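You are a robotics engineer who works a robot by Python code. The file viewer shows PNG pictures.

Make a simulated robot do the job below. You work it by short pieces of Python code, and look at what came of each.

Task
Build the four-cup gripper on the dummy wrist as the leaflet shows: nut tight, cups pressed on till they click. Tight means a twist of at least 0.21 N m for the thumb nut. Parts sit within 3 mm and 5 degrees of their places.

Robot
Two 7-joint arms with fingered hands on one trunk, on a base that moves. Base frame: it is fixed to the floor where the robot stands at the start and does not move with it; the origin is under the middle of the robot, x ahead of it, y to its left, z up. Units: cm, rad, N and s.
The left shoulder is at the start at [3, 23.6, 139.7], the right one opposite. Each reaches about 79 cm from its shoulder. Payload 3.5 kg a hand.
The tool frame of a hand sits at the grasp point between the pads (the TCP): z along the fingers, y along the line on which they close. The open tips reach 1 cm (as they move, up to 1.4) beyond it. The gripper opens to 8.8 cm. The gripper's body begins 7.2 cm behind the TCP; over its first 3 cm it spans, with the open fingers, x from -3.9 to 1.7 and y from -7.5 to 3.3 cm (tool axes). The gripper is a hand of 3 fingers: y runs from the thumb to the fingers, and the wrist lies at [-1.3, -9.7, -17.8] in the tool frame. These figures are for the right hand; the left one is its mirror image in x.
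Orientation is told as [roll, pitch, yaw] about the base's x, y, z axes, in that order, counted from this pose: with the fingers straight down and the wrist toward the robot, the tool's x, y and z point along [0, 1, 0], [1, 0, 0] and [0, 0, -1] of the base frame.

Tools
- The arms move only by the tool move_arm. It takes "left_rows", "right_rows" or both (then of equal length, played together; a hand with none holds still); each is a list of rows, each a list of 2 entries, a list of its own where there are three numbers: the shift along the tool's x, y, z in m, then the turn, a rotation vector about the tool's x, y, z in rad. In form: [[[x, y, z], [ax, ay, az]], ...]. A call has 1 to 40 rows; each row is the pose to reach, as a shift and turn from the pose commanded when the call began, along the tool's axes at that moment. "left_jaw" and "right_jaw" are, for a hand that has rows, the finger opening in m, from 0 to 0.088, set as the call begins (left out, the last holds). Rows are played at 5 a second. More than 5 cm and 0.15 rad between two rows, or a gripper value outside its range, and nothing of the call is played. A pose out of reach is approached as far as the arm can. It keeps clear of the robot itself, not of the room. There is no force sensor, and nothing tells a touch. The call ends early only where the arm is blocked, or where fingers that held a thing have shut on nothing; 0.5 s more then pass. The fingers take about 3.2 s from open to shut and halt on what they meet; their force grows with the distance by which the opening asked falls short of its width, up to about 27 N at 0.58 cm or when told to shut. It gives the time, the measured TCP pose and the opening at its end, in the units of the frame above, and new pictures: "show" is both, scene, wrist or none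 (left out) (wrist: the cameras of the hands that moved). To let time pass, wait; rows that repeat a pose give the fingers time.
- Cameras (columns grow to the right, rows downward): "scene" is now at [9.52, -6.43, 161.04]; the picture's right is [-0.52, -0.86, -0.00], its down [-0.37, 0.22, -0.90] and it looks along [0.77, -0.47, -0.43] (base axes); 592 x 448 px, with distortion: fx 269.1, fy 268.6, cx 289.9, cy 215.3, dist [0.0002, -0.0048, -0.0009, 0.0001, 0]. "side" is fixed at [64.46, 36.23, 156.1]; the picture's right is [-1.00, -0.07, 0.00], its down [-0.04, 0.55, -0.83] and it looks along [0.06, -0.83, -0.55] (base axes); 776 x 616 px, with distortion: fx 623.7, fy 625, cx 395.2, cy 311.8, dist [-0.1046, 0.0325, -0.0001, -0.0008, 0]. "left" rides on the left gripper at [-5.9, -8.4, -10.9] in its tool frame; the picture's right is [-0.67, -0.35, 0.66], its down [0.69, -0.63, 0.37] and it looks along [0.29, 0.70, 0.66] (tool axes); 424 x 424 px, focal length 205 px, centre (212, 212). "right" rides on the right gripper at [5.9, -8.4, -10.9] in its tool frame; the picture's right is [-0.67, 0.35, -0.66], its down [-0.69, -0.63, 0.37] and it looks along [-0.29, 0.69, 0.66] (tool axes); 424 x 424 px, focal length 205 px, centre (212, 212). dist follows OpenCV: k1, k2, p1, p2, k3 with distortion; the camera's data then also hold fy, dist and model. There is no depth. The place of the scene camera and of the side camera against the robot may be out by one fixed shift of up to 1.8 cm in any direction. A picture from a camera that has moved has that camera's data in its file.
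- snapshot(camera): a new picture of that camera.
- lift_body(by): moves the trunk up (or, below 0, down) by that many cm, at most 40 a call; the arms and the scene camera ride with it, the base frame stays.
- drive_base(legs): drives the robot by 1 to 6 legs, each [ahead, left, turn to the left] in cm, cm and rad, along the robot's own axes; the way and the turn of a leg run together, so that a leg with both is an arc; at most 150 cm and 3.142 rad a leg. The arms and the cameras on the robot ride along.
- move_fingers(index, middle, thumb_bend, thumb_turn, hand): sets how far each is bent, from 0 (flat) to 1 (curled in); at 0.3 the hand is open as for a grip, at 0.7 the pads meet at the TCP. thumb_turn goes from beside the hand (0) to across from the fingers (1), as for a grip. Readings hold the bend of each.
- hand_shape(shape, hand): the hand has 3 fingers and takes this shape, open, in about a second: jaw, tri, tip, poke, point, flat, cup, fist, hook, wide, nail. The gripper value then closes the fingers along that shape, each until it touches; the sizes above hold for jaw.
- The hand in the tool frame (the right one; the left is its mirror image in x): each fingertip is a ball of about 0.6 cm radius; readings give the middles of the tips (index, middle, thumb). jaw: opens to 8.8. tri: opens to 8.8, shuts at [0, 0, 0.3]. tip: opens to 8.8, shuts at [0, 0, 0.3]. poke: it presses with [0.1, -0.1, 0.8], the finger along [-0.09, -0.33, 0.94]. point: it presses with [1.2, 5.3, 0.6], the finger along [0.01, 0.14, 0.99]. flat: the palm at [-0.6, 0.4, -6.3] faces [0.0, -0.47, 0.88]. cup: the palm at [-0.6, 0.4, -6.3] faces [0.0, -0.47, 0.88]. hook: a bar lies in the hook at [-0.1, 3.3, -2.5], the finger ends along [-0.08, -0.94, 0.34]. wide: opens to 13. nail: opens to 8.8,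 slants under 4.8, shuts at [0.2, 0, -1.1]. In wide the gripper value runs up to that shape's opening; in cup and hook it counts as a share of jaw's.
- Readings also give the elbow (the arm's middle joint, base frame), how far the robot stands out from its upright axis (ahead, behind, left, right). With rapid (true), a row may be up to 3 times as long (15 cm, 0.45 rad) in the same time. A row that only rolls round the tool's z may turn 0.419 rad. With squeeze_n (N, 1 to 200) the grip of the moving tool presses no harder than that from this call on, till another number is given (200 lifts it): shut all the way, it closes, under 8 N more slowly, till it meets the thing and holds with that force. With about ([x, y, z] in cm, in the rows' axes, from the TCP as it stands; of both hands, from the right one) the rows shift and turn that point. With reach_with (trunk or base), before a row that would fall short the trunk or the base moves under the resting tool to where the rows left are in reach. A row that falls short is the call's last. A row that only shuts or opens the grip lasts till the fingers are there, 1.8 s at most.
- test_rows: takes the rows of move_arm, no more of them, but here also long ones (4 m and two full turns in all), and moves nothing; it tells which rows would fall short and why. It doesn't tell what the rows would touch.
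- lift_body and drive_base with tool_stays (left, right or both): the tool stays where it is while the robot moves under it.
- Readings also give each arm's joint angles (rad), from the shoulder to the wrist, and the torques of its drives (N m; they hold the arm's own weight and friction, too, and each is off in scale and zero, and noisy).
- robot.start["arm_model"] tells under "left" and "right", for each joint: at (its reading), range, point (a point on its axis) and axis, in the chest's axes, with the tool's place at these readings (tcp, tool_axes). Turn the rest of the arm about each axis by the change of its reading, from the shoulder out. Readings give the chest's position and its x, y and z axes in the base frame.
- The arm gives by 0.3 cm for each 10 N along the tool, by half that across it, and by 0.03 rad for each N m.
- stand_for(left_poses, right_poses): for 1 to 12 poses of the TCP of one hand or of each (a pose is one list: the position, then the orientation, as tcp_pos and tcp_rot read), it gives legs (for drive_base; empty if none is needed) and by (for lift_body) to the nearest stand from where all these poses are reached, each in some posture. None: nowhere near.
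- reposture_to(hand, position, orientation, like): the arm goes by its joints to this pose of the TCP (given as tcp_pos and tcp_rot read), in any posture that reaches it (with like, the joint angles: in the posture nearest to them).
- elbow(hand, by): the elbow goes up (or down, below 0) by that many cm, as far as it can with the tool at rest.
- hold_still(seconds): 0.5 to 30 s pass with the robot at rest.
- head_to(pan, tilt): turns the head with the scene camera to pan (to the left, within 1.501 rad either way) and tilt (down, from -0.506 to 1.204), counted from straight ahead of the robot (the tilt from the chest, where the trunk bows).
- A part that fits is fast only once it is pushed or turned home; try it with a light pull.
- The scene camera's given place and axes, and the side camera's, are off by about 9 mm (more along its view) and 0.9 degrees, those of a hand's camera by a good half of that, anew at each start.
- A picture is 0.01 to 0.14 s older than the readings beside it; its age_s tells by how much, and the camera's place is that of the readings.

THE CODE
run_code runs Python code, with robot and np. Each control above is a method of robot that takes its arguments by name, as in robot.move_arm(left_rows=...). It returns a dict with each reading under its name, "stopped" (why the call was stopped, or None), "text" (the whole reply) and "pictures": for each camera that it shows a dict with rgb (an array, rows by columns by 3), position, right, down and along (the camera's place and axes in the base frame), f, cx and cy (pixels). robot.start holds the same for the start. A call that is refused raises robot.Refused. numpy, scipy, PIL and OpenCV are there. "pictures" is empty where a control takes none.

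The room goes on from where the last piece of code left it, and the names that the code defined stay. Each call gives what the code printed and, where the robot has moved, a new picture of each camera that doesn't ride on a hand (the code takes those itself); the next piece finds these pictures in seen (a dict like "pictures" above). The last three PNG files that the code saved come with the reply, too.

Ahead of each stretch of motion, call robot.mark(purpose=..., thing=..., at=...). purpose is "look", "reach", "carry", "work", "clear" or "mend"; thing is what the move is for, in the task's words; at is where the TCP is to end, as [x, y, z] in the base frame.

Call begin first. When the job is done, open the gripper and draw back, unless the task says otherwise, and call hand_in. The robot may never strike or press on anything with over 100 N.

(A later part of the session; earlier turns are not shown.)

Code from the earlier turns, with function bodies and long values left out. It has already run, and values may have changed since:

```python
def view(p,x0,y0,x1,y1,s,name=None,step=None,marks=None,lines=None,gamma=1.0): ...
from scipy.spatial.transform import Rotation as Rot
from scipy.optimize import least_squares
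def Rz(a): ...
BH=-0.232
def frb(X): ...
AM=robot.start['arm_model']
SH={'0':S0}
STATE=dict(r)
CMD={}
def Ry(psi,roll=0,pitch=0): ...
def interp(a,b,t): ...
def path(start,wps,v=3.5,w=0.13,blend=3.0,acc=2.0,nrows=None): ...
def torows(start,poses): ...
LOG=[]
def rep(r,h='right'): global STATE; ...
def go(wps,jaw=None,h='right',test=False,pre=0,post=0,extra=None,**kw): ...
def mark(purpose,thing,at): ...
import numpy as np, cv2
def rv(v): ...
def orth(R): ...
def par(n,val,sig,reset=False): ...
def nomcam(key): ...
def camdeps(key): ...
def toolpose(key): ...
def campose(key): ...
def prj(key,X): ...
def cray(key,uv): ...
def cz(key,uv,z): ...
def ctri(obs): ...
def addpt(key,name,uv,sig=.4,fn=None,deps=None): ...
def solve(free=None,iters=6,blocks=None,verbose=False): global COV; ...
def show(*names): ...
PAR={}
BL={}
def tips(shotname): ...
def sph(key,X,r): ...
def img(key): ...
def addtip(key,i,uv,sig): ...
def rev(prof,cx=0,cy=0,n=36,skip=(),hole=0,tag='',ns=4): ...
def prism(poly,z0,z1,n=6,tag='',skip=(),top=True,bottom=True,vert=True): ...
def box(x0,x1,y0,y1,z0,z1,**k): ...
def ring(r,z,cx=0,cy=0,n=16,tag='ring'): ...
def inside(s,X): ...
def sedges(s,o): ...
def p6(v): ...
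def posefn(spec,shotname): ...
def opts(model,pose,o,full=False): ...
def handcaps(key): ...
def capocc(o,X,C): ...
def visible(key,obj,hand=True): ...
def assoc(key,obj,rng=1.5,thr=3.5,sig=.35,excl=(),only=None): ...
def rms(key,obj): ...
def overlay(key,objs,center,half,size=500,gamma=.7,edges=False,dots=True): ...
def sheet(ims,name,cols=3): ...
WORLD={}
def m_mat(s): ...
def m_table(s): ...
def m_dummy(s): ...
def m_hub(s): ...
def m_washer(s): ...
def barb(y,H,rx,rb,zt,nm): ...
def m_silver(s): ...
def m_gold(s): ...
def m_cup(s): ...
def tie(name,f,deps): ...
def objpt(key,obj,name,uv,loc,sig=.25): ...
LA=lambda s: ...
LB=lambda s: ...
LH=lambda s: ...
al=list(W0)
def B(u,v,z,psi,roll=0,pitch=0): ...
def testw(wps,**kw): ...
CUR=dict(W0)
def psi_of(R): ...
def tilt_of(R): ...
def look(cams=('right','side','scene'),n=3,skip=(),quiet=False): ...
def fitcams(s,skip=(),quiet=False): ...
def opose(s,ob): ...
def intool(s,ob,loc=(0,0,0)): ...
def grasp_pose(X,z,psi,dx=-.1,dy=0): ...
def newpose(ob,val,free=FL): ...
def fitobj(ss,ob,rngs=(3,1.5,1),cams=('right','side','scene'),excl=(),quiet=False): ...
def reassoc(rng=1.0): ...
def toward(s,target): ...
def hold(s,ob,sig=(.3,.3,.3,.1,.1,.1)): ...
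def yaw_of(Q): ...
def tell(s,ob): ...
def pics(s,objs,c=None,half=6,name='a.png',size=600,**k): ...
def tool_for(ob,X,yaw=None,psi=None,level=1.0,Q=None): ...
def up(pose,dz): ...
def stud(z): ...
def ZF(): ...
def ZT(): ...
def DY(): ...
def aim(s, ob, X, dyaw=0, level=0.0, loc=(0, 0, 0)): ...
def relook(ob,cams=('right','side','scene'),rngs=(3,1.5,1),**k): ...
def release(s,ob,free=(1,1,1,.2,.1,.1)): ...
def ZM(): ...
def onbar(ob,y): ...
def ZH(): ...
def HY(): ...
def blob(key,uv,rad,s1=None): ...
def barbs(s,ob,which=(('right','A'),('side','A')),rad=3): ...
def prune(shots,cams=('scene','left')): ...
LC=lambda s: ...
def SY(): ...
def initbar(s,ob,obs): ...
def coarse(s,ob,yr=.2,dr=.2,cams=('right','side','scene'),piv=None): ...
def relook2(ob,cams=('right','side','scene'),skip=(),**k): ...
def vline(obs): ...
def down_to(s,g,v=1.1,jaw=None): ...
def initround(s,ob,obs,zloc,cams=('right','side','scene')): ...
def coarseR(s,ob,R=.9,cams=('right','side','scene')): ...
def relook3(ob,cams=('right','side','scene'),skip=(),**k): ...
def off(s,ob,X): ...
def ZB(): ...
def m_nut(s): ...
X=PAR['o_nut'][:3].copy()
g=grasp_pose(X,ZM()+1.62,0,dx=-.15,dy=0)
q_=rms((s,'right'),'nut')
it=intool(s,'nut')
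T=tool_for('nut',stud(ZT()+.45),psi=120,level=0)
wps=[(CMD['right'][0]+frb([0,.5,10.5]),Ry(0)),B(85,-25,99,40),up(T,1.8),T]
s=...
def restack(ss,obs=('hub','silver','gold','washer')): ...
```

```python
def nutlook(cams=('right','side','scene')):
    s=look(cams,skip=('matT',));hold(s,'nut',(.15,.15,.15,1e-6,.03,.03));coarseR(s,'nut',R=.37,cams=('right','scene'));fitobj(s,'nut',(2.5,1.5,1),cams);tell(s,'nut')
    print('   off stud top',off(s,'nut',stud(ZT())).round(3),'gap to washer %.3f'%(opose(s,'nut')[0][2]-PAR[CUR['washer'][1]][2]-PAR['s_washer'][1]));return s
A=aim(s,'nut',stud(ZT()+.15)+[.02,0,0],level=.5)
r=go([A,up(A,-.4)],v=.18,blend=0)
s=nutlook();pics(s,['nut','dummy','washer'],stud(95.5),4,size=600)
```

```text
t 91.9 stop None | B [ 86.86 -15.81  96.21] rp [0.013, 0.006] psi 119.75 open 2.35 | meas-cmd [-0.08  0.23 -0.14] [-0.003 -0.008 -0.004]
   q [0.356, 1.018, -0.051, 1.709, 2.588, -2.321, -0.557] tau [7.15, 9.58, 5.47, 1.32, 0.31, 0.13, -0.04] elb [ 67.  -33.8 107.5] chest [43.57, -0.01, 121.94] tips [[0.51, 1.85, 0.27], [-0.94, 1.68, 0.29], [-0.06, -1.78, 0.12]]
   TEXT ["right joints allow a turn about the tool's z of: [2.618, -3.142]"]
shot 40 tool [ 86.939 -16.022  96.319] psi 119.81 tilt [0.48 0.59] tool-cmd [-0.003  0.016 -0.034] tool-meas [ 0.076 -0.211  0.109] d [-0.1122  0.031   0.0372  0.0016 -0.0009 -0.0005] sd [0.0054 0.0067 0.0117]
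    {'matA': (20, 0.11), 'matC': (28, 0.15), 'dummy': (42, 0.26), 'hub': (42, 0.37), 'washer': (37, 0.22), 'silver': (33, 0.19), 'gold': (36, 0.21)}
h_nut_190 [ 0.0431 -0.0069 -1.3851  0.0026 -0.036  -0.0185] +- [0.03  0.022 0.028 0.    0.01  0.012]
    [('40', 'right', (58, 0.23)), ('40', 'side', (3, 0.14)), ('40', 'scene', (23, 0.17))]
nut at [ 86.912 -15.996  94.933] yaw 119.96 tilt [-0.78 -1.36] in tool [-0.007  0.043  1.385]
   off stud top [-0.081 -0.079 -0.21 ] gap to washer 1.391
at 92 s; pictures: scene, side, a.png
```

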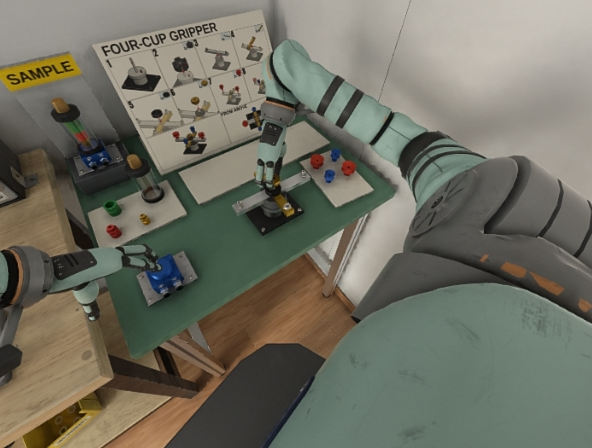

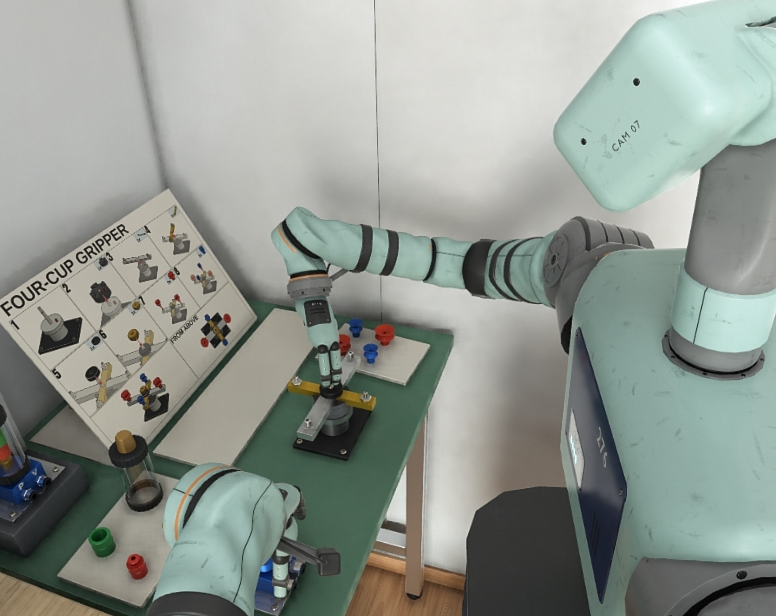

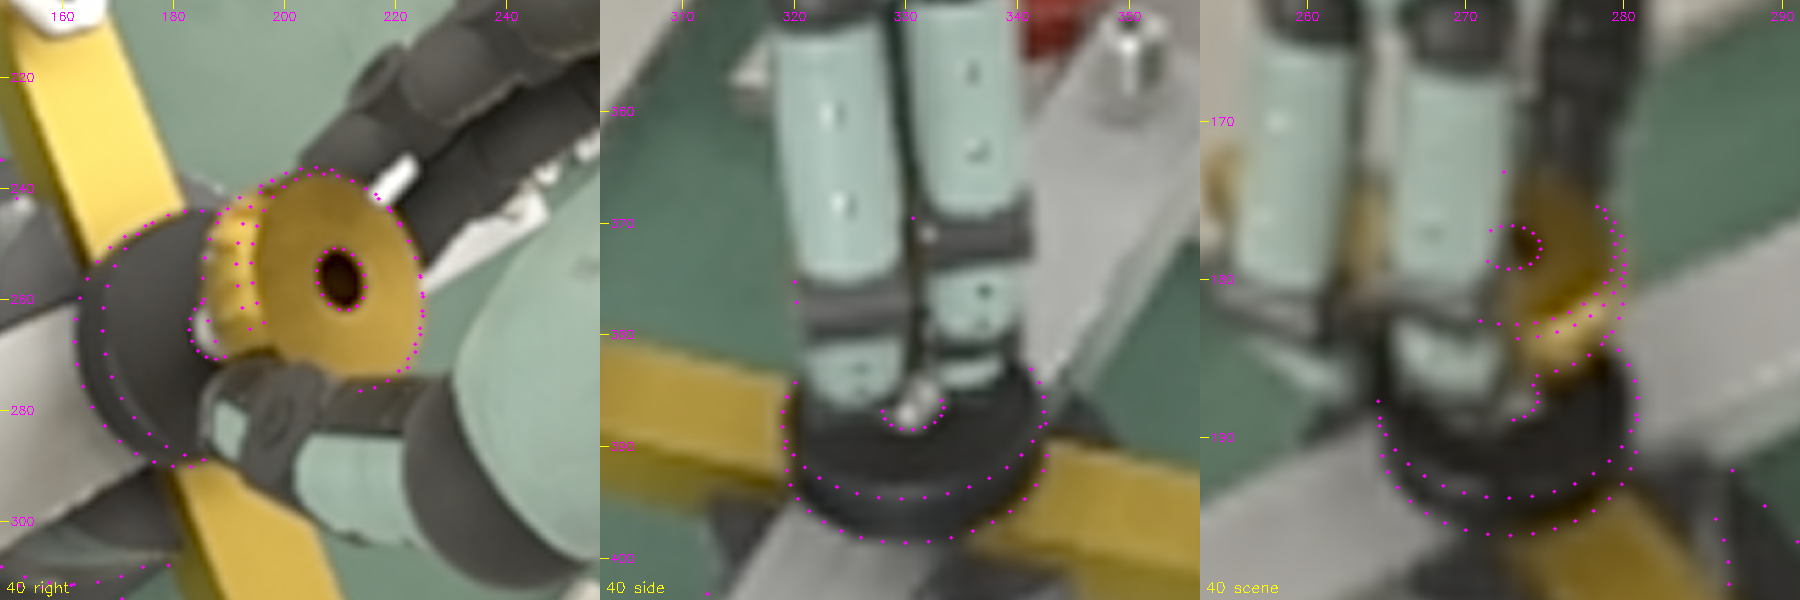

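```python
def fk2(q,h='right'):
    m=AM[h];R=np.eye(3);t=np.zeros(3);ps=[];ax=[];Rs=[]
    for i in range(7):
        p=np.array(m['point'][i]);a=np.array(m['axis'][i]);a=a/np.linalg.norm(a)
        ps.append(R@p+t);ax.append(R@a);Ri=Rot.from_rotvec(a*(q[i]-m['at'][i])).as_matrix();t=t+R@(p-Ri@p);R=R@Ri;Rs.append(R)
    return (R@np.array(m['tcp'])+t)/100,np.array(ps)/100,np.array(ax),Rs
def greg(st):
    tcp,ps,ax,Rs=fk2(st['right_joint angles']);cR=np.array(st['chest axes']).T;g=cR.T@[0,0,9.81];Y=np.zeros((7,28))
    for i in range(7):
        for j in range(i,7):
            Y[i,4*j]=np.cross(ax[i],ps[j]-ps[i])@g
            for k in range(3): Y[i,4*j+1+k]=.1*np.cross(ax[i],Rs[j][:,k])@g
    W=Rz(-BH)@cR;J=np.c_[np.cross(ax,tcp-ps)@W.T,ax@W.T]
    return Y,J
def fitg(logs):
    global GP,GS
    Ys=np.array([greg(st)[0] for st in logs]);T_=np.array([st['right_joint torques'] for st in logs]);GS=np.array([.6,.6,.35,.35,.1,.1,.04])
    f=lambda x:np.r_[(((Ys@x[:28])*(1+x[28:35])+x[35:]-T_)/GS).ravel(),x[:28]/2,x[28:35]/.05,x[35:]/GS/2]
    GP=least_squares(f,np.zeros(42),loss='soft_l1').x
    res=T_-((Ys@GP[:28])*(1+GP[28:35])+GP[35:]);GS=1.48*np.median(abs(res),0);print('tau noise',GS,'scale',GP[28:35])
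def wrench(st=None,pr=True):
    st=st or STATE;Y,J=greg(st);res=(np.array(st['right_joint torques'])-GP[35:])/(1+GP[28:35])-Y@GP[:28]
    A=np.vstack([J/GS[:,None],np.diag(1/np.array([6,6,20,.08,.08,.5]))]);w=np.linalg.lstsq(A,np.r_[res/GS,np.zeros(6)],rcond=None)[0]
    if pr: print('   hand exerts F',w[:3].round(1),'M',w[3:].round(2),'sd',np.sqrt(np.diag(np.linalg.inv(A.T@A))).round(2),'res',res.round(2))
    return w
fitg([robot.start]+LOG)
for st in LOG[-14:]: wrench(st)
A=(CMD['right'][0]+frb([.04,.04,-.3]),CMD['right'][1])
r=go([A],v=.18);wrench()
s=nutlook();pics(s,['nut','dummy','washer'],stud(95.5),4,size=600)
```

```text
tau noise [0.5054 0.4343 0.3041 0.2053 0.0809 0.112  0.0427] scale [-0.0017  0.0145  0.0178 -0.0369  0.0045 -0.0018  0.0004]
   hand exerts F [ 0.3  0.6 -5.9] M [-0.    0.01 -0.05] sd [1.08 0.58 0.76 0.07 0.08 0.07] res [-2.01 -2.38 -1.58 -1.87  0.13 -0.44  0.02]
   hand exerts F [-3.4  0.7 -6.9] M [-0.05  0.01  0.02] sd [1.08 0.58 0.76 0.07 0.08 0.07] res [-4.07 -3.74 -1.77 -2.58 -0.11 -1.17 -0.15]
   hand exerts F [-2.1  0.2  1. ] M [-0.01  0.01 -0.08] sd [1.07 0.58 0.76 0.07 0.08 0.07] res [-0.43  0.5  -0.12 -0.05 -0.08 -0.26  0.03]
   hand exerts F [ 0.6 -0.5  0.7] M [-0.01  0.02  0.03] sd [1.05 0.57 0.71 0.07 0.08 0.07] res [ 0.58  0.97 -0.11  0.17 -0.08  0.08 -0.02]
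   hand exerts F [ 1.2  0.8 -0.9] M [-0.    0.01  0.02] sd [0.89 0.66 0.8  0.07 0.08 0.06] res [ 0.58 -0.56 -0.2  -0.14 -0.02  0.04 -0.01]
   hand exerts F [ 0.4  0.5 -0.8] M [-0.   -0.01 -0.  ] sd [0.89 0.66 0.79 0.07 0.08 0.06] res [-0.22 -0.59 -0.13 -0.03 -0.01  0.03 -0.  ]
   hand exerts F [ 0.7  0.8 -0.8] M [-0.02 -0.03  0.01] sd [0.89 0.65 0.79 0.07 0.08 0.06] res [-0.25 -0.55 -0.26  0.09 -0.03  0.1  -0.02]
   hand exerts F [-2.4 -0.3  0.2] M [-0.    0.   -0.02] sd [0.89 0.64 0.77 0.07 0.08 0.07] res [-0.73  0.21 -0.29  0.14  0.18 -0.18  0.05]
   hand exerts F [ 0.1  0.2 -0.3] M [0.01 0.02 0.  ] sd [0.89 0.63 0.78 0.07 0.08 0.07] res [ 0.23  0.14 -0.11 -0.14  0.05 -0.01  0.01]
   hand exerts F [ 0.6 -0.  -0.7] M [ 0.    0.02 -0.05] sd [0.95 0.51 0.75 0.07 0.08 0.07] res [ 0.37  0.22 -0.18 -0.22 -0.02 -0.03  0.05]
   hand exerts F [-0.1  0.2  0.1] M [-0.04 -0.02  0.  ] sd [0.93 0.53 0.74 0.07 0.08 0.07] res [-0.29 -0.44 -0.16  0.23 -0.04  0.06 -0.03]
   hand exerts F [ 0.3 -0.4 -0.1] M [-0.   -0.01  0.03] sd [0.93 0.53 0.74 0.07 0.08 0.07] res [ 0.03 -0.13  0.16 -0.01 -0.06  0.04 -0.03]
   hand exerts F [-0.8 -0.   1.2] M [-0.03 -0.03  0.01] sd [0.83 0.72 0.78 0.07 0.08 0.07] res [-0.26  0.15  0.35  0.48  0.11  0.08  0.01]
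   hand exerts F [-0.7 -0.4  0.4] M [-0.02 -0.02 -0.  ] sd [0.83 0.71 0.78 0.07 0.08 0.07] res [-0.3  -0.38  0.32  0.22  0.01 -0.11  0.04]
t 93.0 stop None | B [ 86.99 -15.97  95.9 ] rp [0.014, 0.005] psi 119.86 open 2.35 | meas-cmd [ 0.01  0.03 -0.15] [-0.002 -0.007 -0.002]
   q [0.354, 1.011, -0.052, 1.702, 2.578, -2.321, -0.564] tau [8.02, 9.52, 5.4, 0.96, 0.34, 0.16, -0.09] elb [ 66.9 -34.2 107.3] chest [43.56, -0.02, 121.94] tips [[0.51, 1.85, 0.27], [-0.94, 1.68, 0.29], [-0.06, -1.78, 0.12]]
   TEXT ["right joints allow a turn about the tool's z of: [2.618, -3.142]"]
   hand exerts F [ 0.5 -0.1  0.4] M [0.01 0.02 0.02] sd [0.83 0.71 0.78 0.07 0.08 0.07] res [ 0.58 -0.41  0.27 -0.19  0.04 -0.08 -0.01]
shot 41 tool [ 86.978 -16.007  95.984] psi 119.81 tilt [0.49 0.6 ] tool-cmd [-0.003 -0.009 -0.069] tool-meas [-0.013 -0.041  0.084] d [ 0.0566 -0.0809  0.0073  0.0019 -0.0013  0.0006] sd [0.0053 0.0067 0.0115]
    {'matA': (21, 0.08), 'matC': (27, 0.14), 'dummy': (43, 0.3), 'hub': (40, 0.45), 'washer': (34, 0.18), 'silver': (28, 0.18), 'gold': (36, 0.23)}
h_nut_193 [ 0.0871 -0.0194 -1.4234  0.0026 -0.0264 -0.0328] +- [0.03  0.022 0.027 0.    0.011 0.013]
    [('41', 'right', (57, 0.22)), ('41', 'side', (3, 0.05)), ('41', 'scene', (27, 0.21))]
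nut at [ 86.94  -15.937  94.56 ] yaw 119.96 tilt [ 0.11 -1.78] in tool [-0.019  0.087  1.423]
   off stud top [-0.053 -0.02  -0.583] gap to washer 1.017
at 93 s; pictures: scene, side, a.png
```

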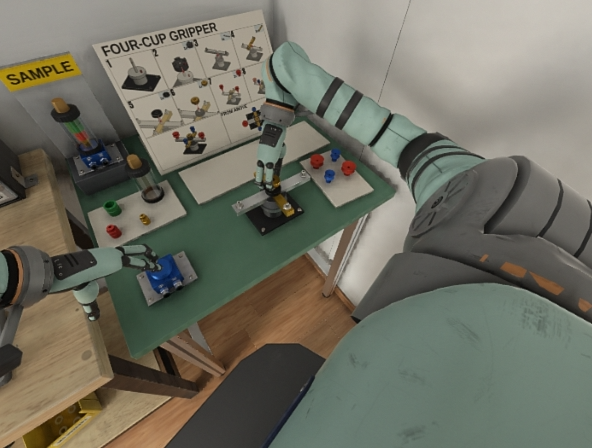

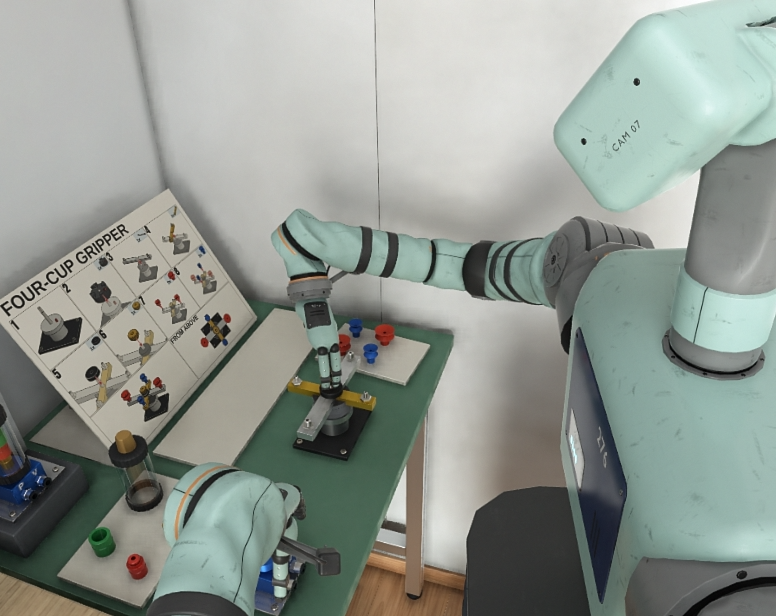

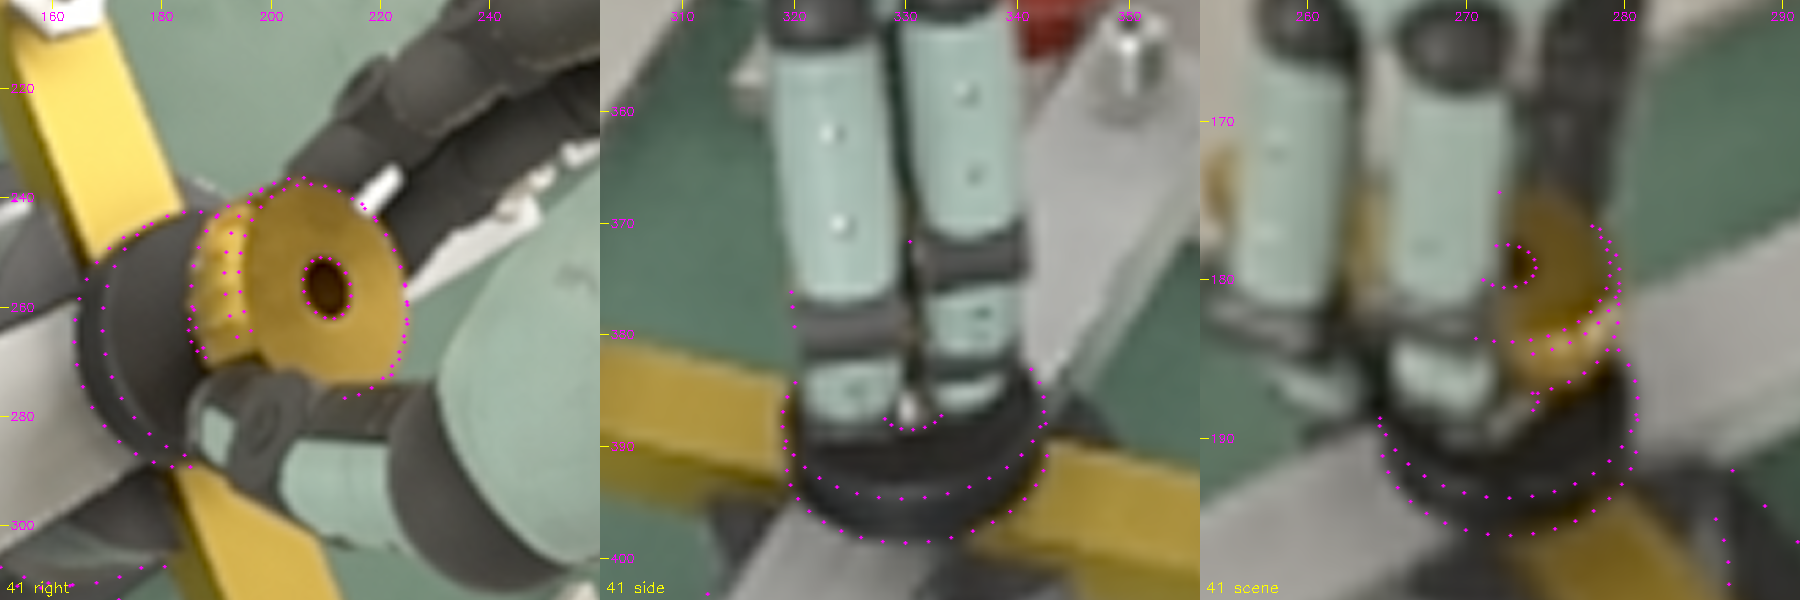

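```python
for i in range(3):
    r=go([up(CMD['right'],-.38)],v=.22);w_=wrench()
    s=nutlook()
    if w_[2]<-2 or intool(s,'nut')[2]<1.3: break
pics(s,['nut','dummy','washer'],stud(95),4,size=600)
```

```text
t 94.1 stop None | B [ 87.12 -15.9   95.54] rp [0.014, 0.005] psi 119.86 open 2.35 | meas-cmd [ 0.14  0.1  -0.13] [-0.002 -0.007 -0.002]
   q [0.351, 1.0, -0.052, 1.7, 2.567, -2.321, -0.569] tau [8.02, 10.4, 5.35, 1.7, 0.51, 0.27, -0.03] elb [ 67.  -34.  107.1] chest [43.6, -0.03, 121.94] tips [[0.51, 1.85, 0.27], [-0.94, 1.68, 0.29], [-0.06, -1.78, 0.12]]
   TEXT ["right joints allow a turn about the tool's z of: [2.618, -3.142]"]
   hand exerts F [-1.2 -0.4  2.4] M [-0.05 -0.02  0.03] sd [0.83 0.71 0.78 0.07 0.08 0.07] res [0.59 0.53 0.26 0.53 0.21 0.03 0.05]
shot 42 tool [ 86.996 -15.977  95.581] psi 119.83 tilt [0.53 0.55] tool-cmd [ 0.014  0.022 -0.092] tool-meas [-0.123 -0.082  0.041] d [-0.1227  0.0289 -0.0632  0.002  -0.001   0.0015] sd [0.0051 0.0066 0.0111]
    {'matA': (20, 0.09), 'matC': (27, 0.15), 'dummy': (37, 0.27), 'hub': (41, 0.31), 'washer': (27, 0.17), 'silver': (28, 0.21), 'gold': (33, 0.24)}
h_nut_196 [ 0.0822 -0.0466 -1.4658  0.0026 -0.0244 -0.0273] +- [0.031 0.021 0.025 0.    0.01  0.014]
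    [('42', 'right', (53, 0.21)), ('42', 'side', (4, 0.21)), ('42', 'scene', (25, 0.23))]
nut at [ 86.982 -15.897  94.114] yaw 119.97 tilt [ 0.1 -1.5] in tool [-0.047  0.082  1.466]
   off stud top [-0.011  0.021 -1.029] gap to washer 0.571
t 95.2 stop None | B [ 86.98 -15.84  95.35] rp [0.017, 0.005] psi 119.98 open 2.38 | meas-cmd [0.   0.15 0.06] [-0.003 -0.004 -0.   ]
   q [0.354, 1.0, -0.059, 1.691, 2.566, -2.321, -0.572] tau [5.98, 8.22, 3.33, 0.56, -0.11, -0.23, -0.09] elb [ 67.1 -33.9 106.9] chest [43.38, 0.07, 121.85] tips [[0.51, 1.85, 0.27], [-0.84, 1.64, 0.28], [-0.06, -1.78, 0.12]]
   TEXT ["right joints allow a turn about the tool's z of: [3.491, -3.142]"]
   hand exerts F [-0.7  0.5 -6.3] M [-0.01  0.02  0.01] sd [0.83 0.7  0.78 0.07 0.08 0.07] res [-1.5  -1.63 -1.73 -0.65 -0.41 -0.47 -0.01]
shot 43 tool [ 87.007 -15.954  95.426] psi 119.85 tilt [0.75 0.65] tool-cmd [0.026 0.045 0.134] tool-meas [ 0.024 -0.109  0.076] d [-0.0838 -0.0022 -0.1046  0.0013  0.0002  0.0007] sd [0.005  0.0066 0.011 ]
    {'matA': (20, 0.1), 'matC': (25, 0.12), 'dummy': (36, 0.27), 'hub': (40, 0.28), 'washer': (28, 0.21), 'silver': (29, 0.2), 'gold': (33, 0.23)}
h_nut_199 [ 0.0317 -0.0057 -1.2823  0.0026 -0.0222 -0.027 ] +- [0.03  0.021 0.026 0.    0.01  0.012]
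    [('43', 'right', (56, 0.15)), ('43', 'side', (7, 0.52)), ('43', 'scene', (27, 0.27))]
nut at [ 86.98  -15.938  94.144] yaw 119.99 tilt [ 0.42 -1.33] in tool [-0.006  0.032  1.282]
   off stud top [-0.013 -0.021 -0.999] gap to washer 0.601
at 95 s; pictures: scene, side, a.png
```

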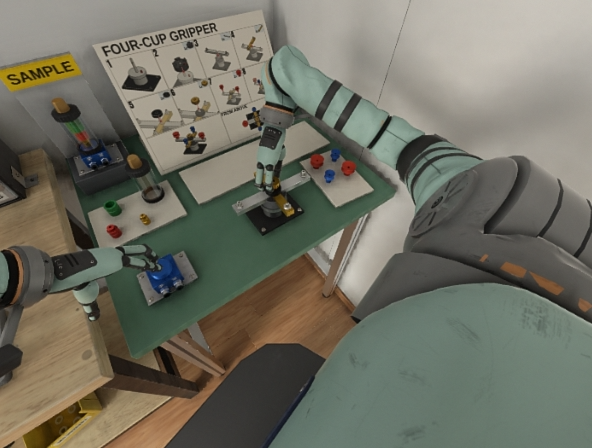

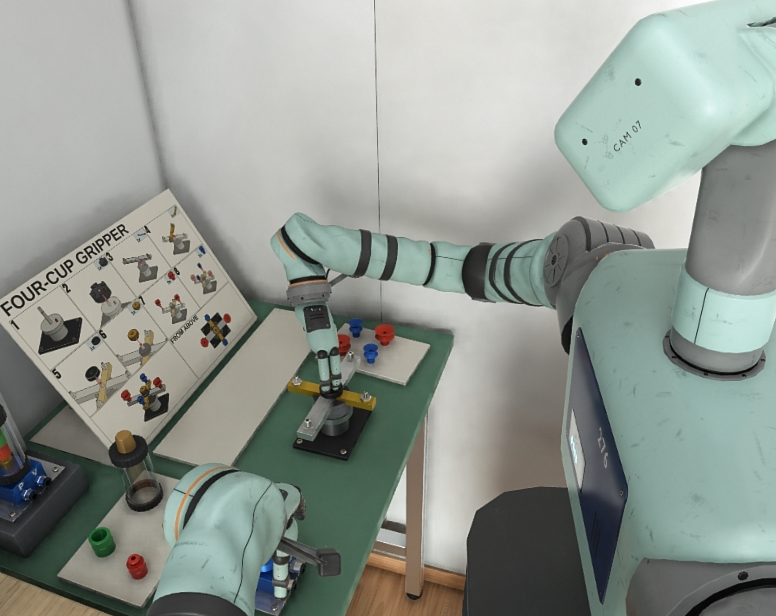

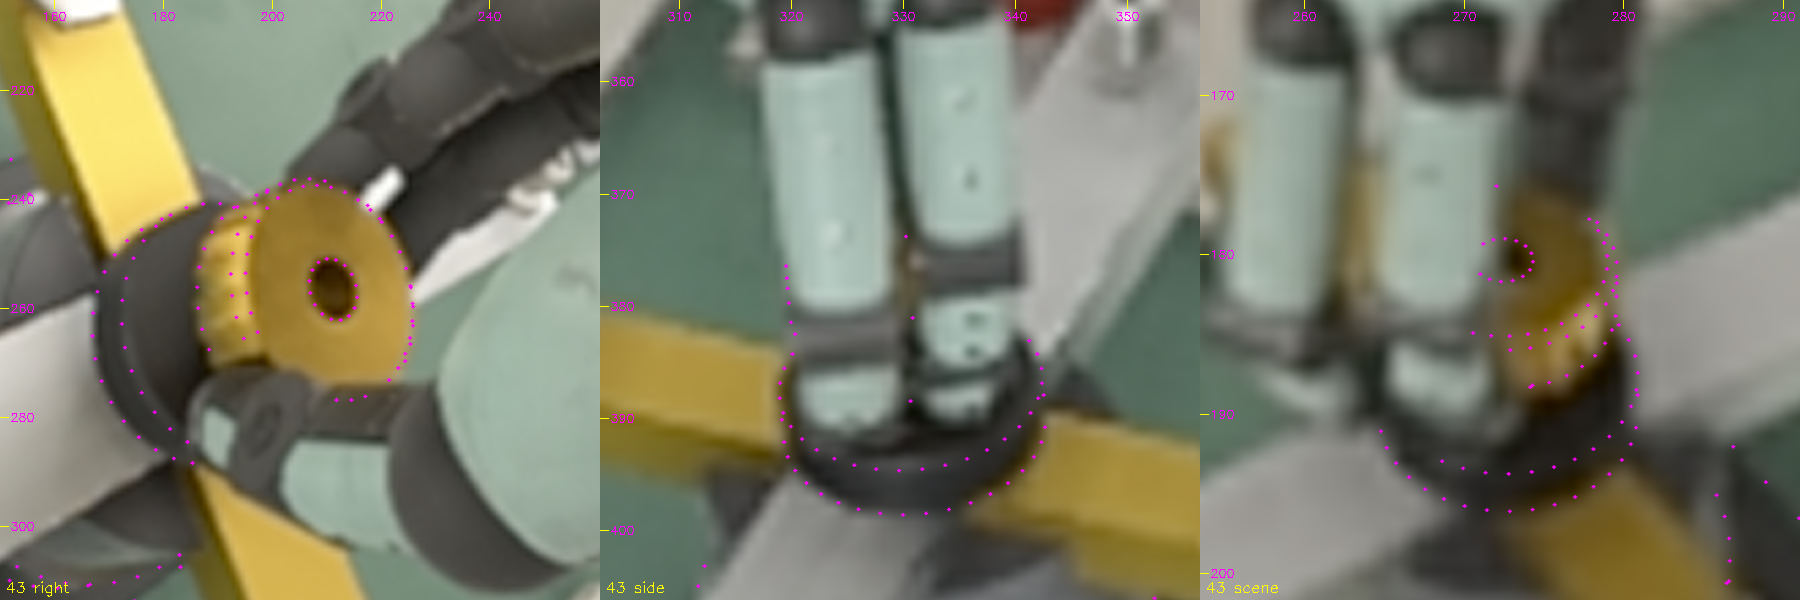

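```python
mark('work','thumb nut',CMD['right'][0])
zc=CMD['right'][0][2]
r=go([B(86.99,-15.97,zc,30)],w=.14);wrench()
s=nutlook();pics(s,['nut','dummy','washer'],stud(95),4,size=600)
```

```text
t 98.2 stop None | B [ 86.97 -15.88  95.31] rp [-0.002, -0.002] psi 29.79 open 2.39 | meas-cmd [-0.02  0.09  0.02] [-0.001 -0.002 -0.004]
   q [-0.038, 0.733, 0.278, 2.25, 1.45, -1.78, 0.562] tau [2.72, 6.65, 2.62, 1.3, 0.01, 0.13, -0.06] elb [ 56.5 -32.8  99.8] chest [43.2, 0.02, 121.92] tips [[0.49, 1.66, 0.31], [-0.84, 1.64, 0.28], [0.09, -1.84, 0.19]]
   TEXT ["right joints allow a turn about the tool's z of: [2.094, -4.712]"]
   hand exerts F [ 1.   1.2 -4.2] M [-0.05 -0.02 -0.06] sd [0.92 0.62 0.79 0.07 0.08 0.07] res [-0.82 -0.7  -1.37 -0.62 -0.08 -0.14  0.01]
shot 44 tool [ 87.017 -15.938  95.359] psi 30.04 tilt [-0.22  0.08] tool-cmd [0.027 0.032 0.067] tool-meas [ 0.046 -0.059  0.049] d [-0.0377 -0.0335 -0.1029 -0.0031 -0.0005  0.0063] sd [0.0051 0.0044 0.0086]
    {'matA': (48, 0.11), 'matB': (9, 0.08), 'matC': (50, 0.21), 'dummy': (52, 0.21), 'hub': (39, 0.37), 'washer': (24, 0.1), 'silver': (45, 0.13), 'gold': (25, 0.24), 'r1': (52, 0.18)}
h_nut_202 [ 0.0224  0.0227 -1.2577  0.0026 -0.0034 -0.0252] +- [0.025 0.022 0.024 0.    0.009 0.011]
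    [('44', 'right', (56, 0.18)), ('44', 'side', (41, 0.2)), ('44', 'scene', (41, 0.13))]
nut at [ 87.03  -15.909  94.102] yaw 30.20 tilt [-1.57 -0.47] in tool [0.023 0.022 1.258]
   off stud top [ 0.037  0.008 -1.041] gap to washer 0.559
at 98 s; pictures: scene, side, a.png
```

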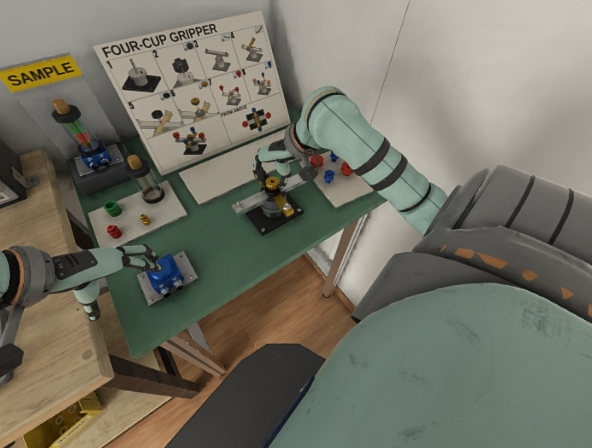

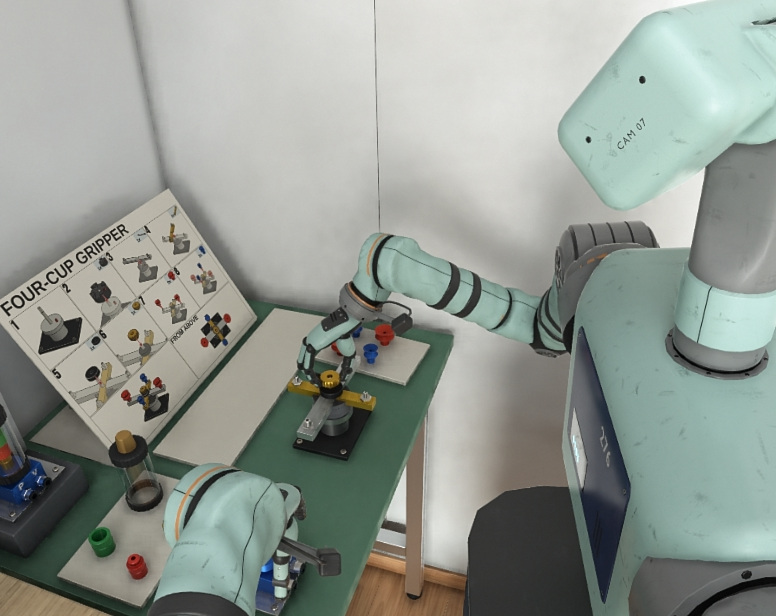

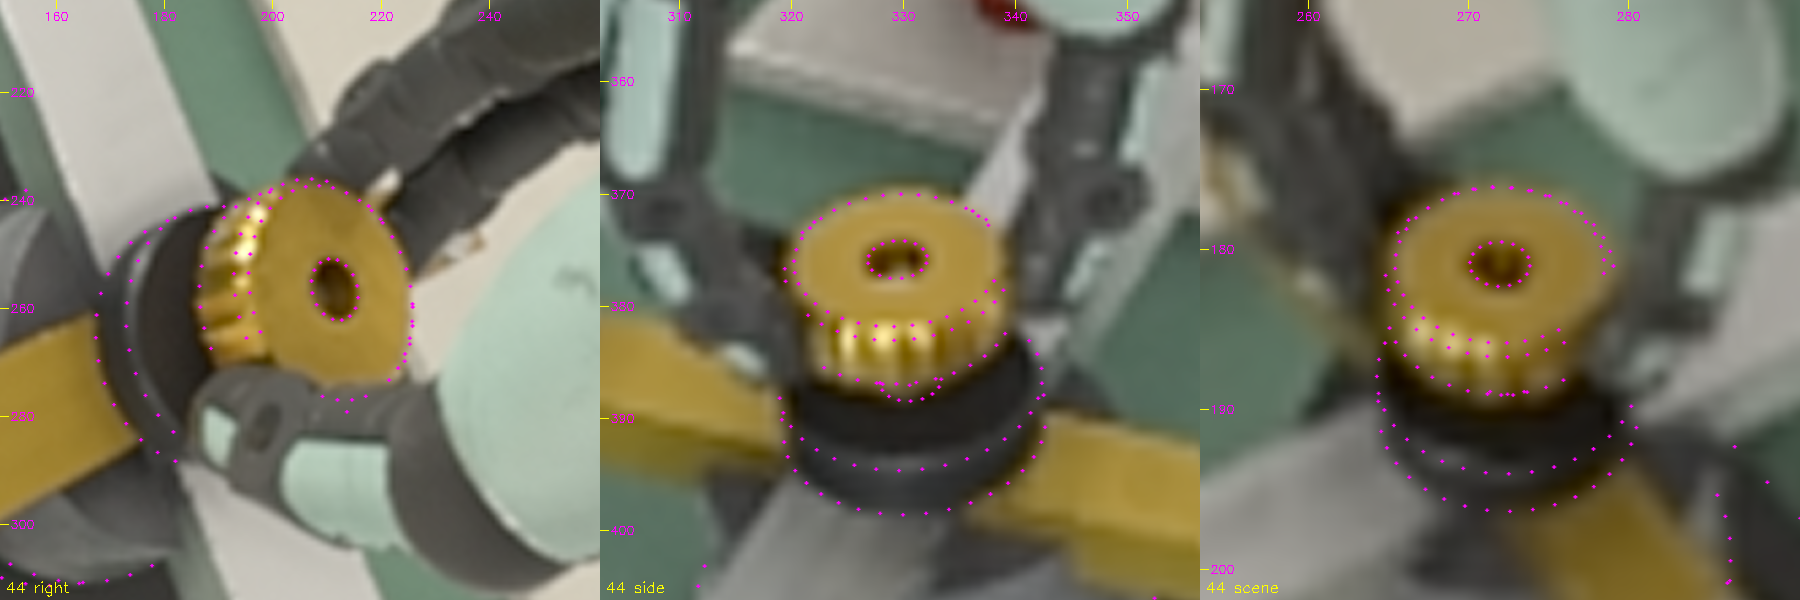

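```python
def roll(psi): return (CMD['right'][0],Ry(psi))
if 'every row' in go([roll(-65)],w=.22,test=True):
    r=go([roll(-65)],w=.22);wrench()
    s=nutlook(('right','side','scene','left'));pics(s,['nut','dummy','washer'],stud(95),4,size=500)
```

```text
10 rows: every row is in reach
right fingertips at the last pose, as now bent (base frame): [[81.8, -37.1, 94.9], [80.4, -37.2, 94.9], [80.6, -33.6, 95.0]]
t 100.5 stop None | B [ 86.9  -15.84  95.31] rp [0.004, -0.004] psi -65.03 open 2.45 | meas-cmd [-0.09  0.13  0.02] [-0.003 -0.005 -0.001]
   q [0.312, -0.03, 0.197, 2.231, 0.494, -2.848, 2.026] tau [5.1, -0.27, -0.25, 1.8, 0.14, 0.09, -0.13] elb [60.8 -8.9 93. ] chest [43.24, 0.19, 121.96] tips [[0.48, 1.8, 0.38], [-0.84, 1.64, 0.28], [0.04, -1.75, 0.2]]
   TEXT ["right joints allow a turn about the tool's z of: [0.349, -6.283]"]
   hand exerts F [-0.5  0.6 -4. ] M [ 0.02 -0.01  0.02] sd [1.18 0.85 0.75 0.08 0.08 0.08] res [-1.54 -0.91  0.11 -0.89  0.29  0.19 -0.05]
shot 45 tool [ 86.964 -15.909  95.378] psi -65.13 tilt [-0.22 -0.09] tool-cmd [-0.026  0.061  0.085] tool-meas [ 0.063 -0.065  0.068] d [-0.058  -0.0293  0.0844  0.0029  0.002  -0.0015] sd [0.0052 0.0064 0.0111]
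    {'matA': (52, 0.14), 'matB': (23, 0.07), 'dummy': (37, 0.21), 'hub': (38, 0.24), 'washer': (27, 0.14), 'silver': (29, 0.43), 'gold': (33, 0.28), 'r1': (70, 0.31), 'b1': (52, 0.22)}
h_nut_206 [ 0.0986  0.028  -1.3011  0.0026 -0.0179 -0.0293] +- [0.036 0.025 0.034 0.    0.011 0.012]
    [('45', 'right', (58, 0.26)), ('45', 'side', (19, 0.29)), ('45', 'scene', None), ('45', 'left', (23, 0.47))]
nut at [ 87.036 -15.985  94.077] yaw -64.98 tilt [0.01 1.87] in tool [0.028 0.099 1.301]
   off stud top [ 0.043 -0.067 -1.066] gap to washer 0.534
at 101 s; pictures: scene, side, a.png
```

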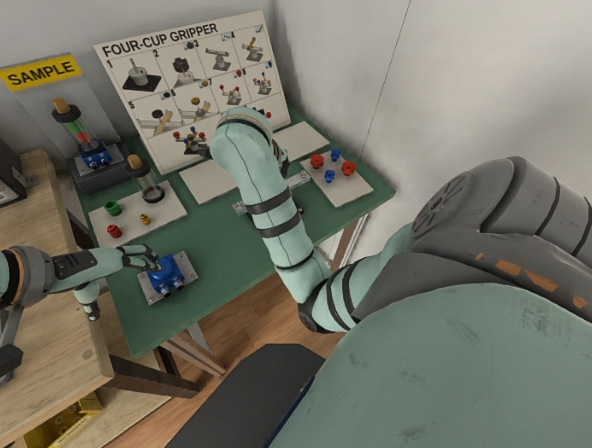

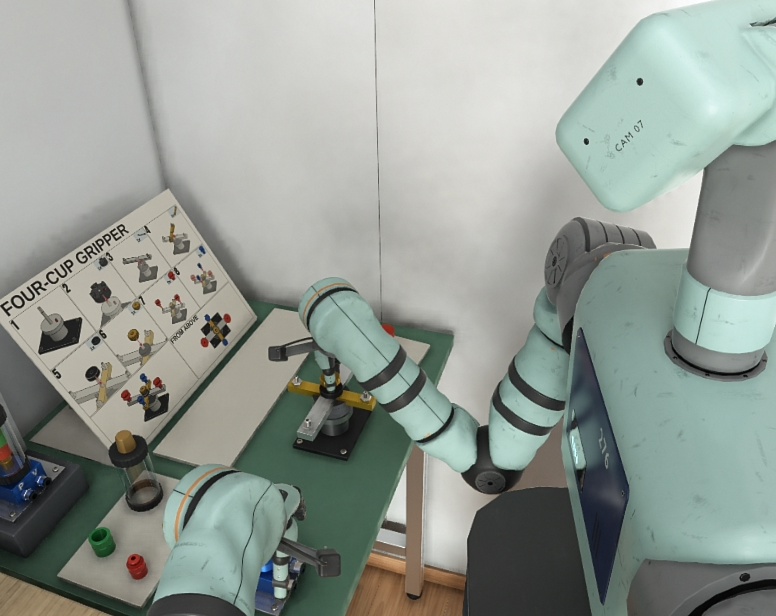

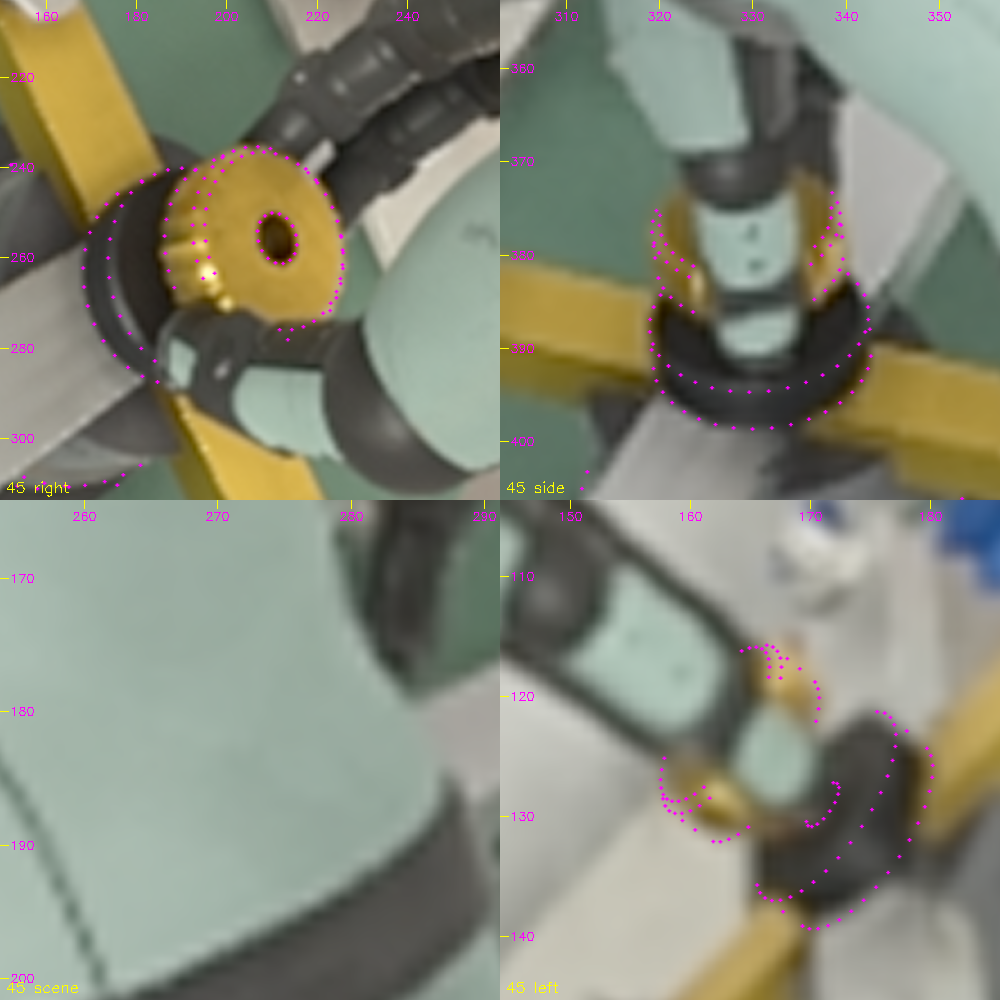

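```python
r=go([up(CMD['right'],.45)],v=.25);wrench()
s=nutlook()
```

```text
t 101.5 stop None | B [ 86.93 -15.86  95.41] rp [0.001, -0.003] psi -65.09 open 2.4 | meas-cmd [-0.06  0.11 -0.33] [-0.003 -0.002 -0.002]
   q [0.319, -0.035, 0.199, 2.232, 0.49, -2.855, 2.021] tau [8.63, 0.5, -0.75, 3.08, -0.24, 0.01, -0.02] elb [61.  -8.7 93.4] chest [43.43, 0.03, 122.01] tips [[0.48, 1.8, 0.38], [-0.9, 1.75, 0.32], [0.04, -1.75, 0.2]]
   TEXT ["right joints allow a turn about the tool's z of: [0.349, -6.283]"]
   hand exerts F [1.1 0.7 2.9] M [-0.03  0.03 -0.04] sd [1.18 0.86 0.75 0.08 0.08 0.08] res [ 1.94 -0.11 -0.34  0.46 -0.09  0.11  0.06]
shot 46 tool [ 86.975 -15.879  95.514] psi -65.05 tilt [-0.12  0.08] tool-cmd [-0.015  0.091 -0.229] tool-meas [ 0.05  -0.02   0.104] d [ 0.0252 -0.0374 -0.0771 -0.0005  0.003  -0.0008] sd [0.0053 0.0065 0.0112]
    {'matA': (51, 0.13), 'matB': (23, 0.11), 'dummy': (40, 0.14), 'hub': (41, 0.22), 'washer': (28, 0.14), 'silver': (28, 0.43), 'gold': (33, 0.3), 'r1': (70, 0.28), 'b1': (53, 0.25)}
h_nut_209 [ 0.0547  0.0365 -1.3719  0.0026 -0.0175 -0.0228] +- [0.038 0.026 0.038 0.    0.011 0.012]
    [('46', 'right', (56, 0.23)), ('46', 'side', (19, 0.19)), ('46', 'scene', None)]
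nut at [ 87.034 -15.915  94.142] yaw -64.90 tilt [0.24 1.69] in tool [0.037 0.055 1.372]
   off stud top [ 0.042  0.002 -1.001] gap to washer 0.599
at 102 s; pictures: scene, side
```

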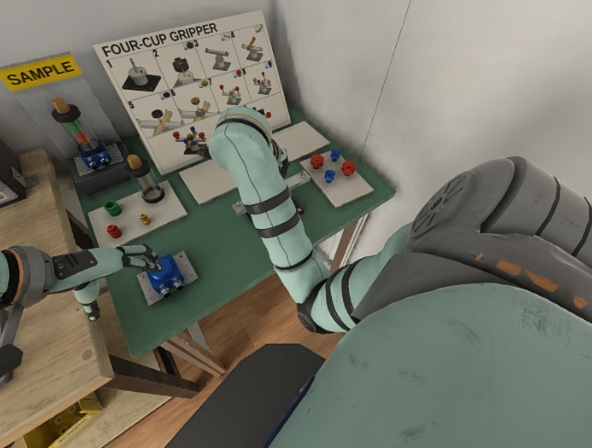

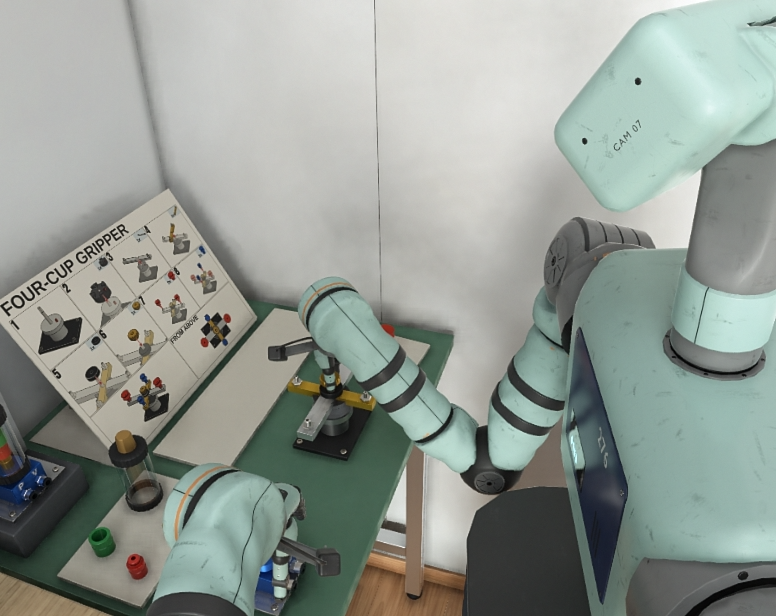

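```python
def ZW(): return PAR[CUR['washer'][1]][2]+PAR['s_washer'][1]
def nutz(s,z0,cams=('right','side','scene')):
    n='o_nut_%d'%len(PAR);par(n,[*stud(z0),0,0,0],[.01,.01,1,1e-6,1e-6,1e-6],True);WORLD[s]['nut']=('nut',n);out=[]
    for k in [k for k in BL if k[0][0]==s and k[2]=='nut']: BL.pop(k)
    fitobj(s,'nut',(2.5,1.5,1),cams,quiet=True)
    print('shot',s,'nut z %.3f gap %.3f'%(PAR[n][2],PAR[n][2]-ZW()),[rms((s,c_),'nut') for c_ in cams],'in tool',intool(s,'nut').round(2));return n
for s_ in('42','43','44','45','46'): n=nutz(s_,94.1)
CUR['nut']=('nut',n)
def NZ(): return PAR[CUR['nut'][1]][2]
def nlook(cams=('right','side','scene')):
    s=look(cams,skip=('matT','nut'),quiet=True);CUR['nut']=('nut',nutz(s,NZ()));return s
r=go([up(CMD['right'],-.22)],jaw=3.6,nrows=3)
if 'every row' in go([roll(130)],w=.3,test=True):
    r=go([roll(130)],w=.3);wrench();s=nlook();pics(s,['nut','washer'],stud(95),4,size=500)
```

```text
shot 42 nut z 94.087 gap 0.544 [(51, 0.19), (5, 0.13), (24, 0.29)] in tool [-0.04  0.06  1.49]
shot 43 nut z 94.067 gap 0.524 [(54, 0.14), (7, 0.63), (26, 0.29)] in tool [-0.03  0.04  1.36]
shot 44 nut z 94.100 gap 0.557 [(59, 0.19), (41, 0.23), (41, 0.13)] in tool [ 0.04 -0.02  1.26]
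shot 45 nut z 94.075 gap 0.533 [(58, 0.4), (20, 0.33), None] in tool [0.03 0.02 1.3 ]
shot 46 nut z 94.079 gap 0.537 [(59, 0.33), (20, 0.24), None] in tool [0.02 0.05 1.43]
t 103.8 stop None | B [ 86.97 -15.88  95.37] rp [0.003, -0.004] psi -65.20 open 3.49 | meas-cmd [-0.02  0.09 -0.15] [-0.003 -0.004 -0.004]
   q [0.318, -0.033, 0.199, 2.231, 0.489, -2.85, 2.019] tau [6.36, 1.13, -0.76, 2.53, -0.14, -0.04, -0.05] elb [61.  -8.8 93.2] chest [43.43, 0.08, 122.01] tips [[0.56, 2.32, 0.29], [-0.85, 2.39, 0.29], [0.02, -2.41, 0.21]]
   TEXT ["right joints allow a turn about the tool's z of: [0.349, -6.283]"]
12 rows: right hand would fall short: row 3, 4, 5, 6, 7, 8, 9, 10, 11, 12 (row 3: the arm would meet the robot's body; short by 0.1 cm and 0.175 rad; another posture of the arm reaches the last pose; with reach_with the robot looks for a place from which the rows are in reach)
right fingertips at the last pose, as now bent (base frame): [[79.5, -33.7, 95.1], [80.7, -32.9, 95.1], [82.1, -37.6, 95.2]]
at 104 s; pictures: scene, side
```

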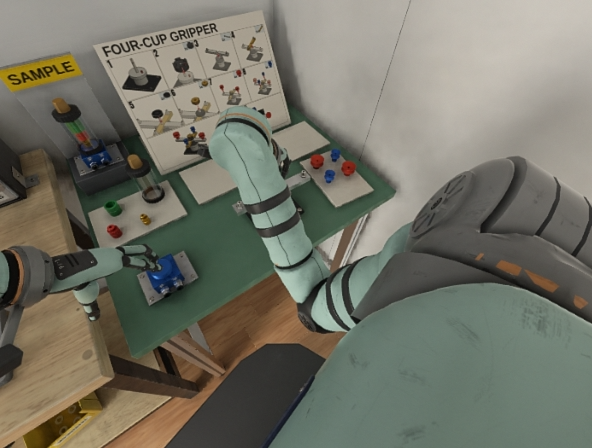

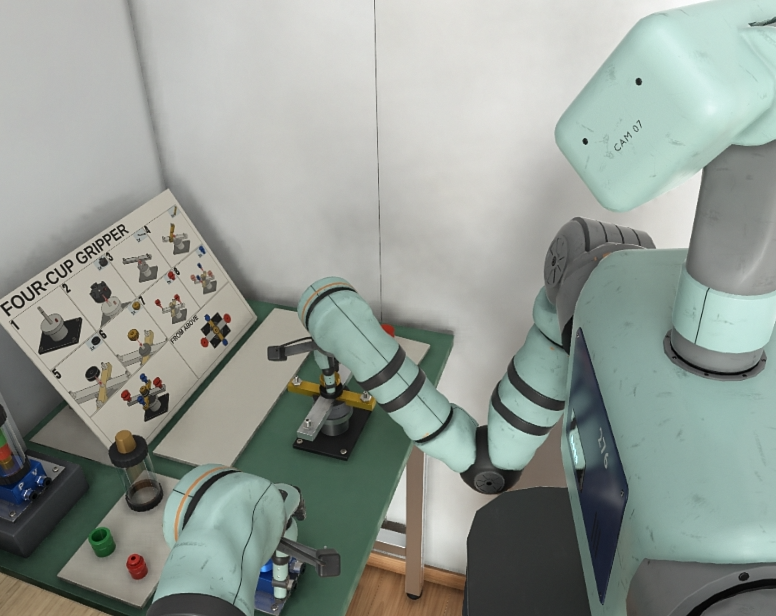

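```python
def PSI(): return np.degrees(np.arctan2(CMD['right'][1][1,1],CMD['right'][1][0,1])-BH)
def turn(psi,w=.25,dz=0,jaw=None,pre=0,post=0,acc=2.5,extra=None,test=True):
    a=np.radians(PSI()-psi);n=1
    while True:
        k=np.arange(n)+.5;prof=np.minimum(1,np.minimum((k+.25)/acc,(n-k+.25)/acc))
        if prof.sum()*w>=abs(a): break
        n+=1
    f=np.r_[np.zeros(pre),np.cumsum(prof)/prof.sum(),np.ones(post)]
    rows=[[[0,0,-dz*x/100],[0,0,a*x]] for x in f]
    if test:
        t=robot.test_rows(right_rows=rows)['text']
        if 'every row' not in t: print(t);raise RuntimeError('not in reach')
    kw=dict(right_rows=rows)
    if jaw is not None: kw['right_jaw']=jaw/100
    if extra: kw.update(extra)
    r=robot.move_arm(**kw);p,R=CMD['right'];CMD['right']=(p+R@[0,0,-dz],R@rv([0,0,a]));rep(r);return r
r=turn(120,w=.3);wrench();s=nlook();pics(s,['nut','washer'],stud(95),4,size=500)
sheet([view(SH[s_]['right'],160,225,235,295,8,gamma=.7,step=10) for s_ in('42','43','44','45','46',s)],'b.png',3)
```

```text
t 107.4 stop None | B [ 87.01 -15.78  95.27] rp [-0.005, 0.0] psi 119.92 open 3.5 | meas-cmd [ 0.02  0.19 -0.25] [ 0.001 -0.005 -0.001]
   q [0.339, 0.96, -0.01, 1.698, 2.566, -2.37, -0.55] tau [7.07, 9.9, 5.14, 1.54, 0.37, 0.33, -0.05] elb [ 66.4 -33.2 106. ] chest [43.48, 0.1, 121.86] tips [[0.56, 2.32, 0.29], [-0.85, 2.39, 0.29], [0.02, -2.41, 0.21]]
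   TEXT ["right joints allow a turn about the tool's z of: [3.665, -3.142]"]
   hand exerts F [-0.6 -0.1  0.8] M [ 0.   -0.02 -0.02] sd [0.86 0.72 0.78 0.07 0.08 0.07] res [-0.3   0.19  0.22  0.21  0.08  0.08  0.02]
shot 47 nut z 94.002 gap 0.459 [(69, 0.22), (5, 0.33), (30, 0.26)] in tool [0.02 0.1  1.29]
at 107 s; pictures: scene, side, a.png, b.png
```

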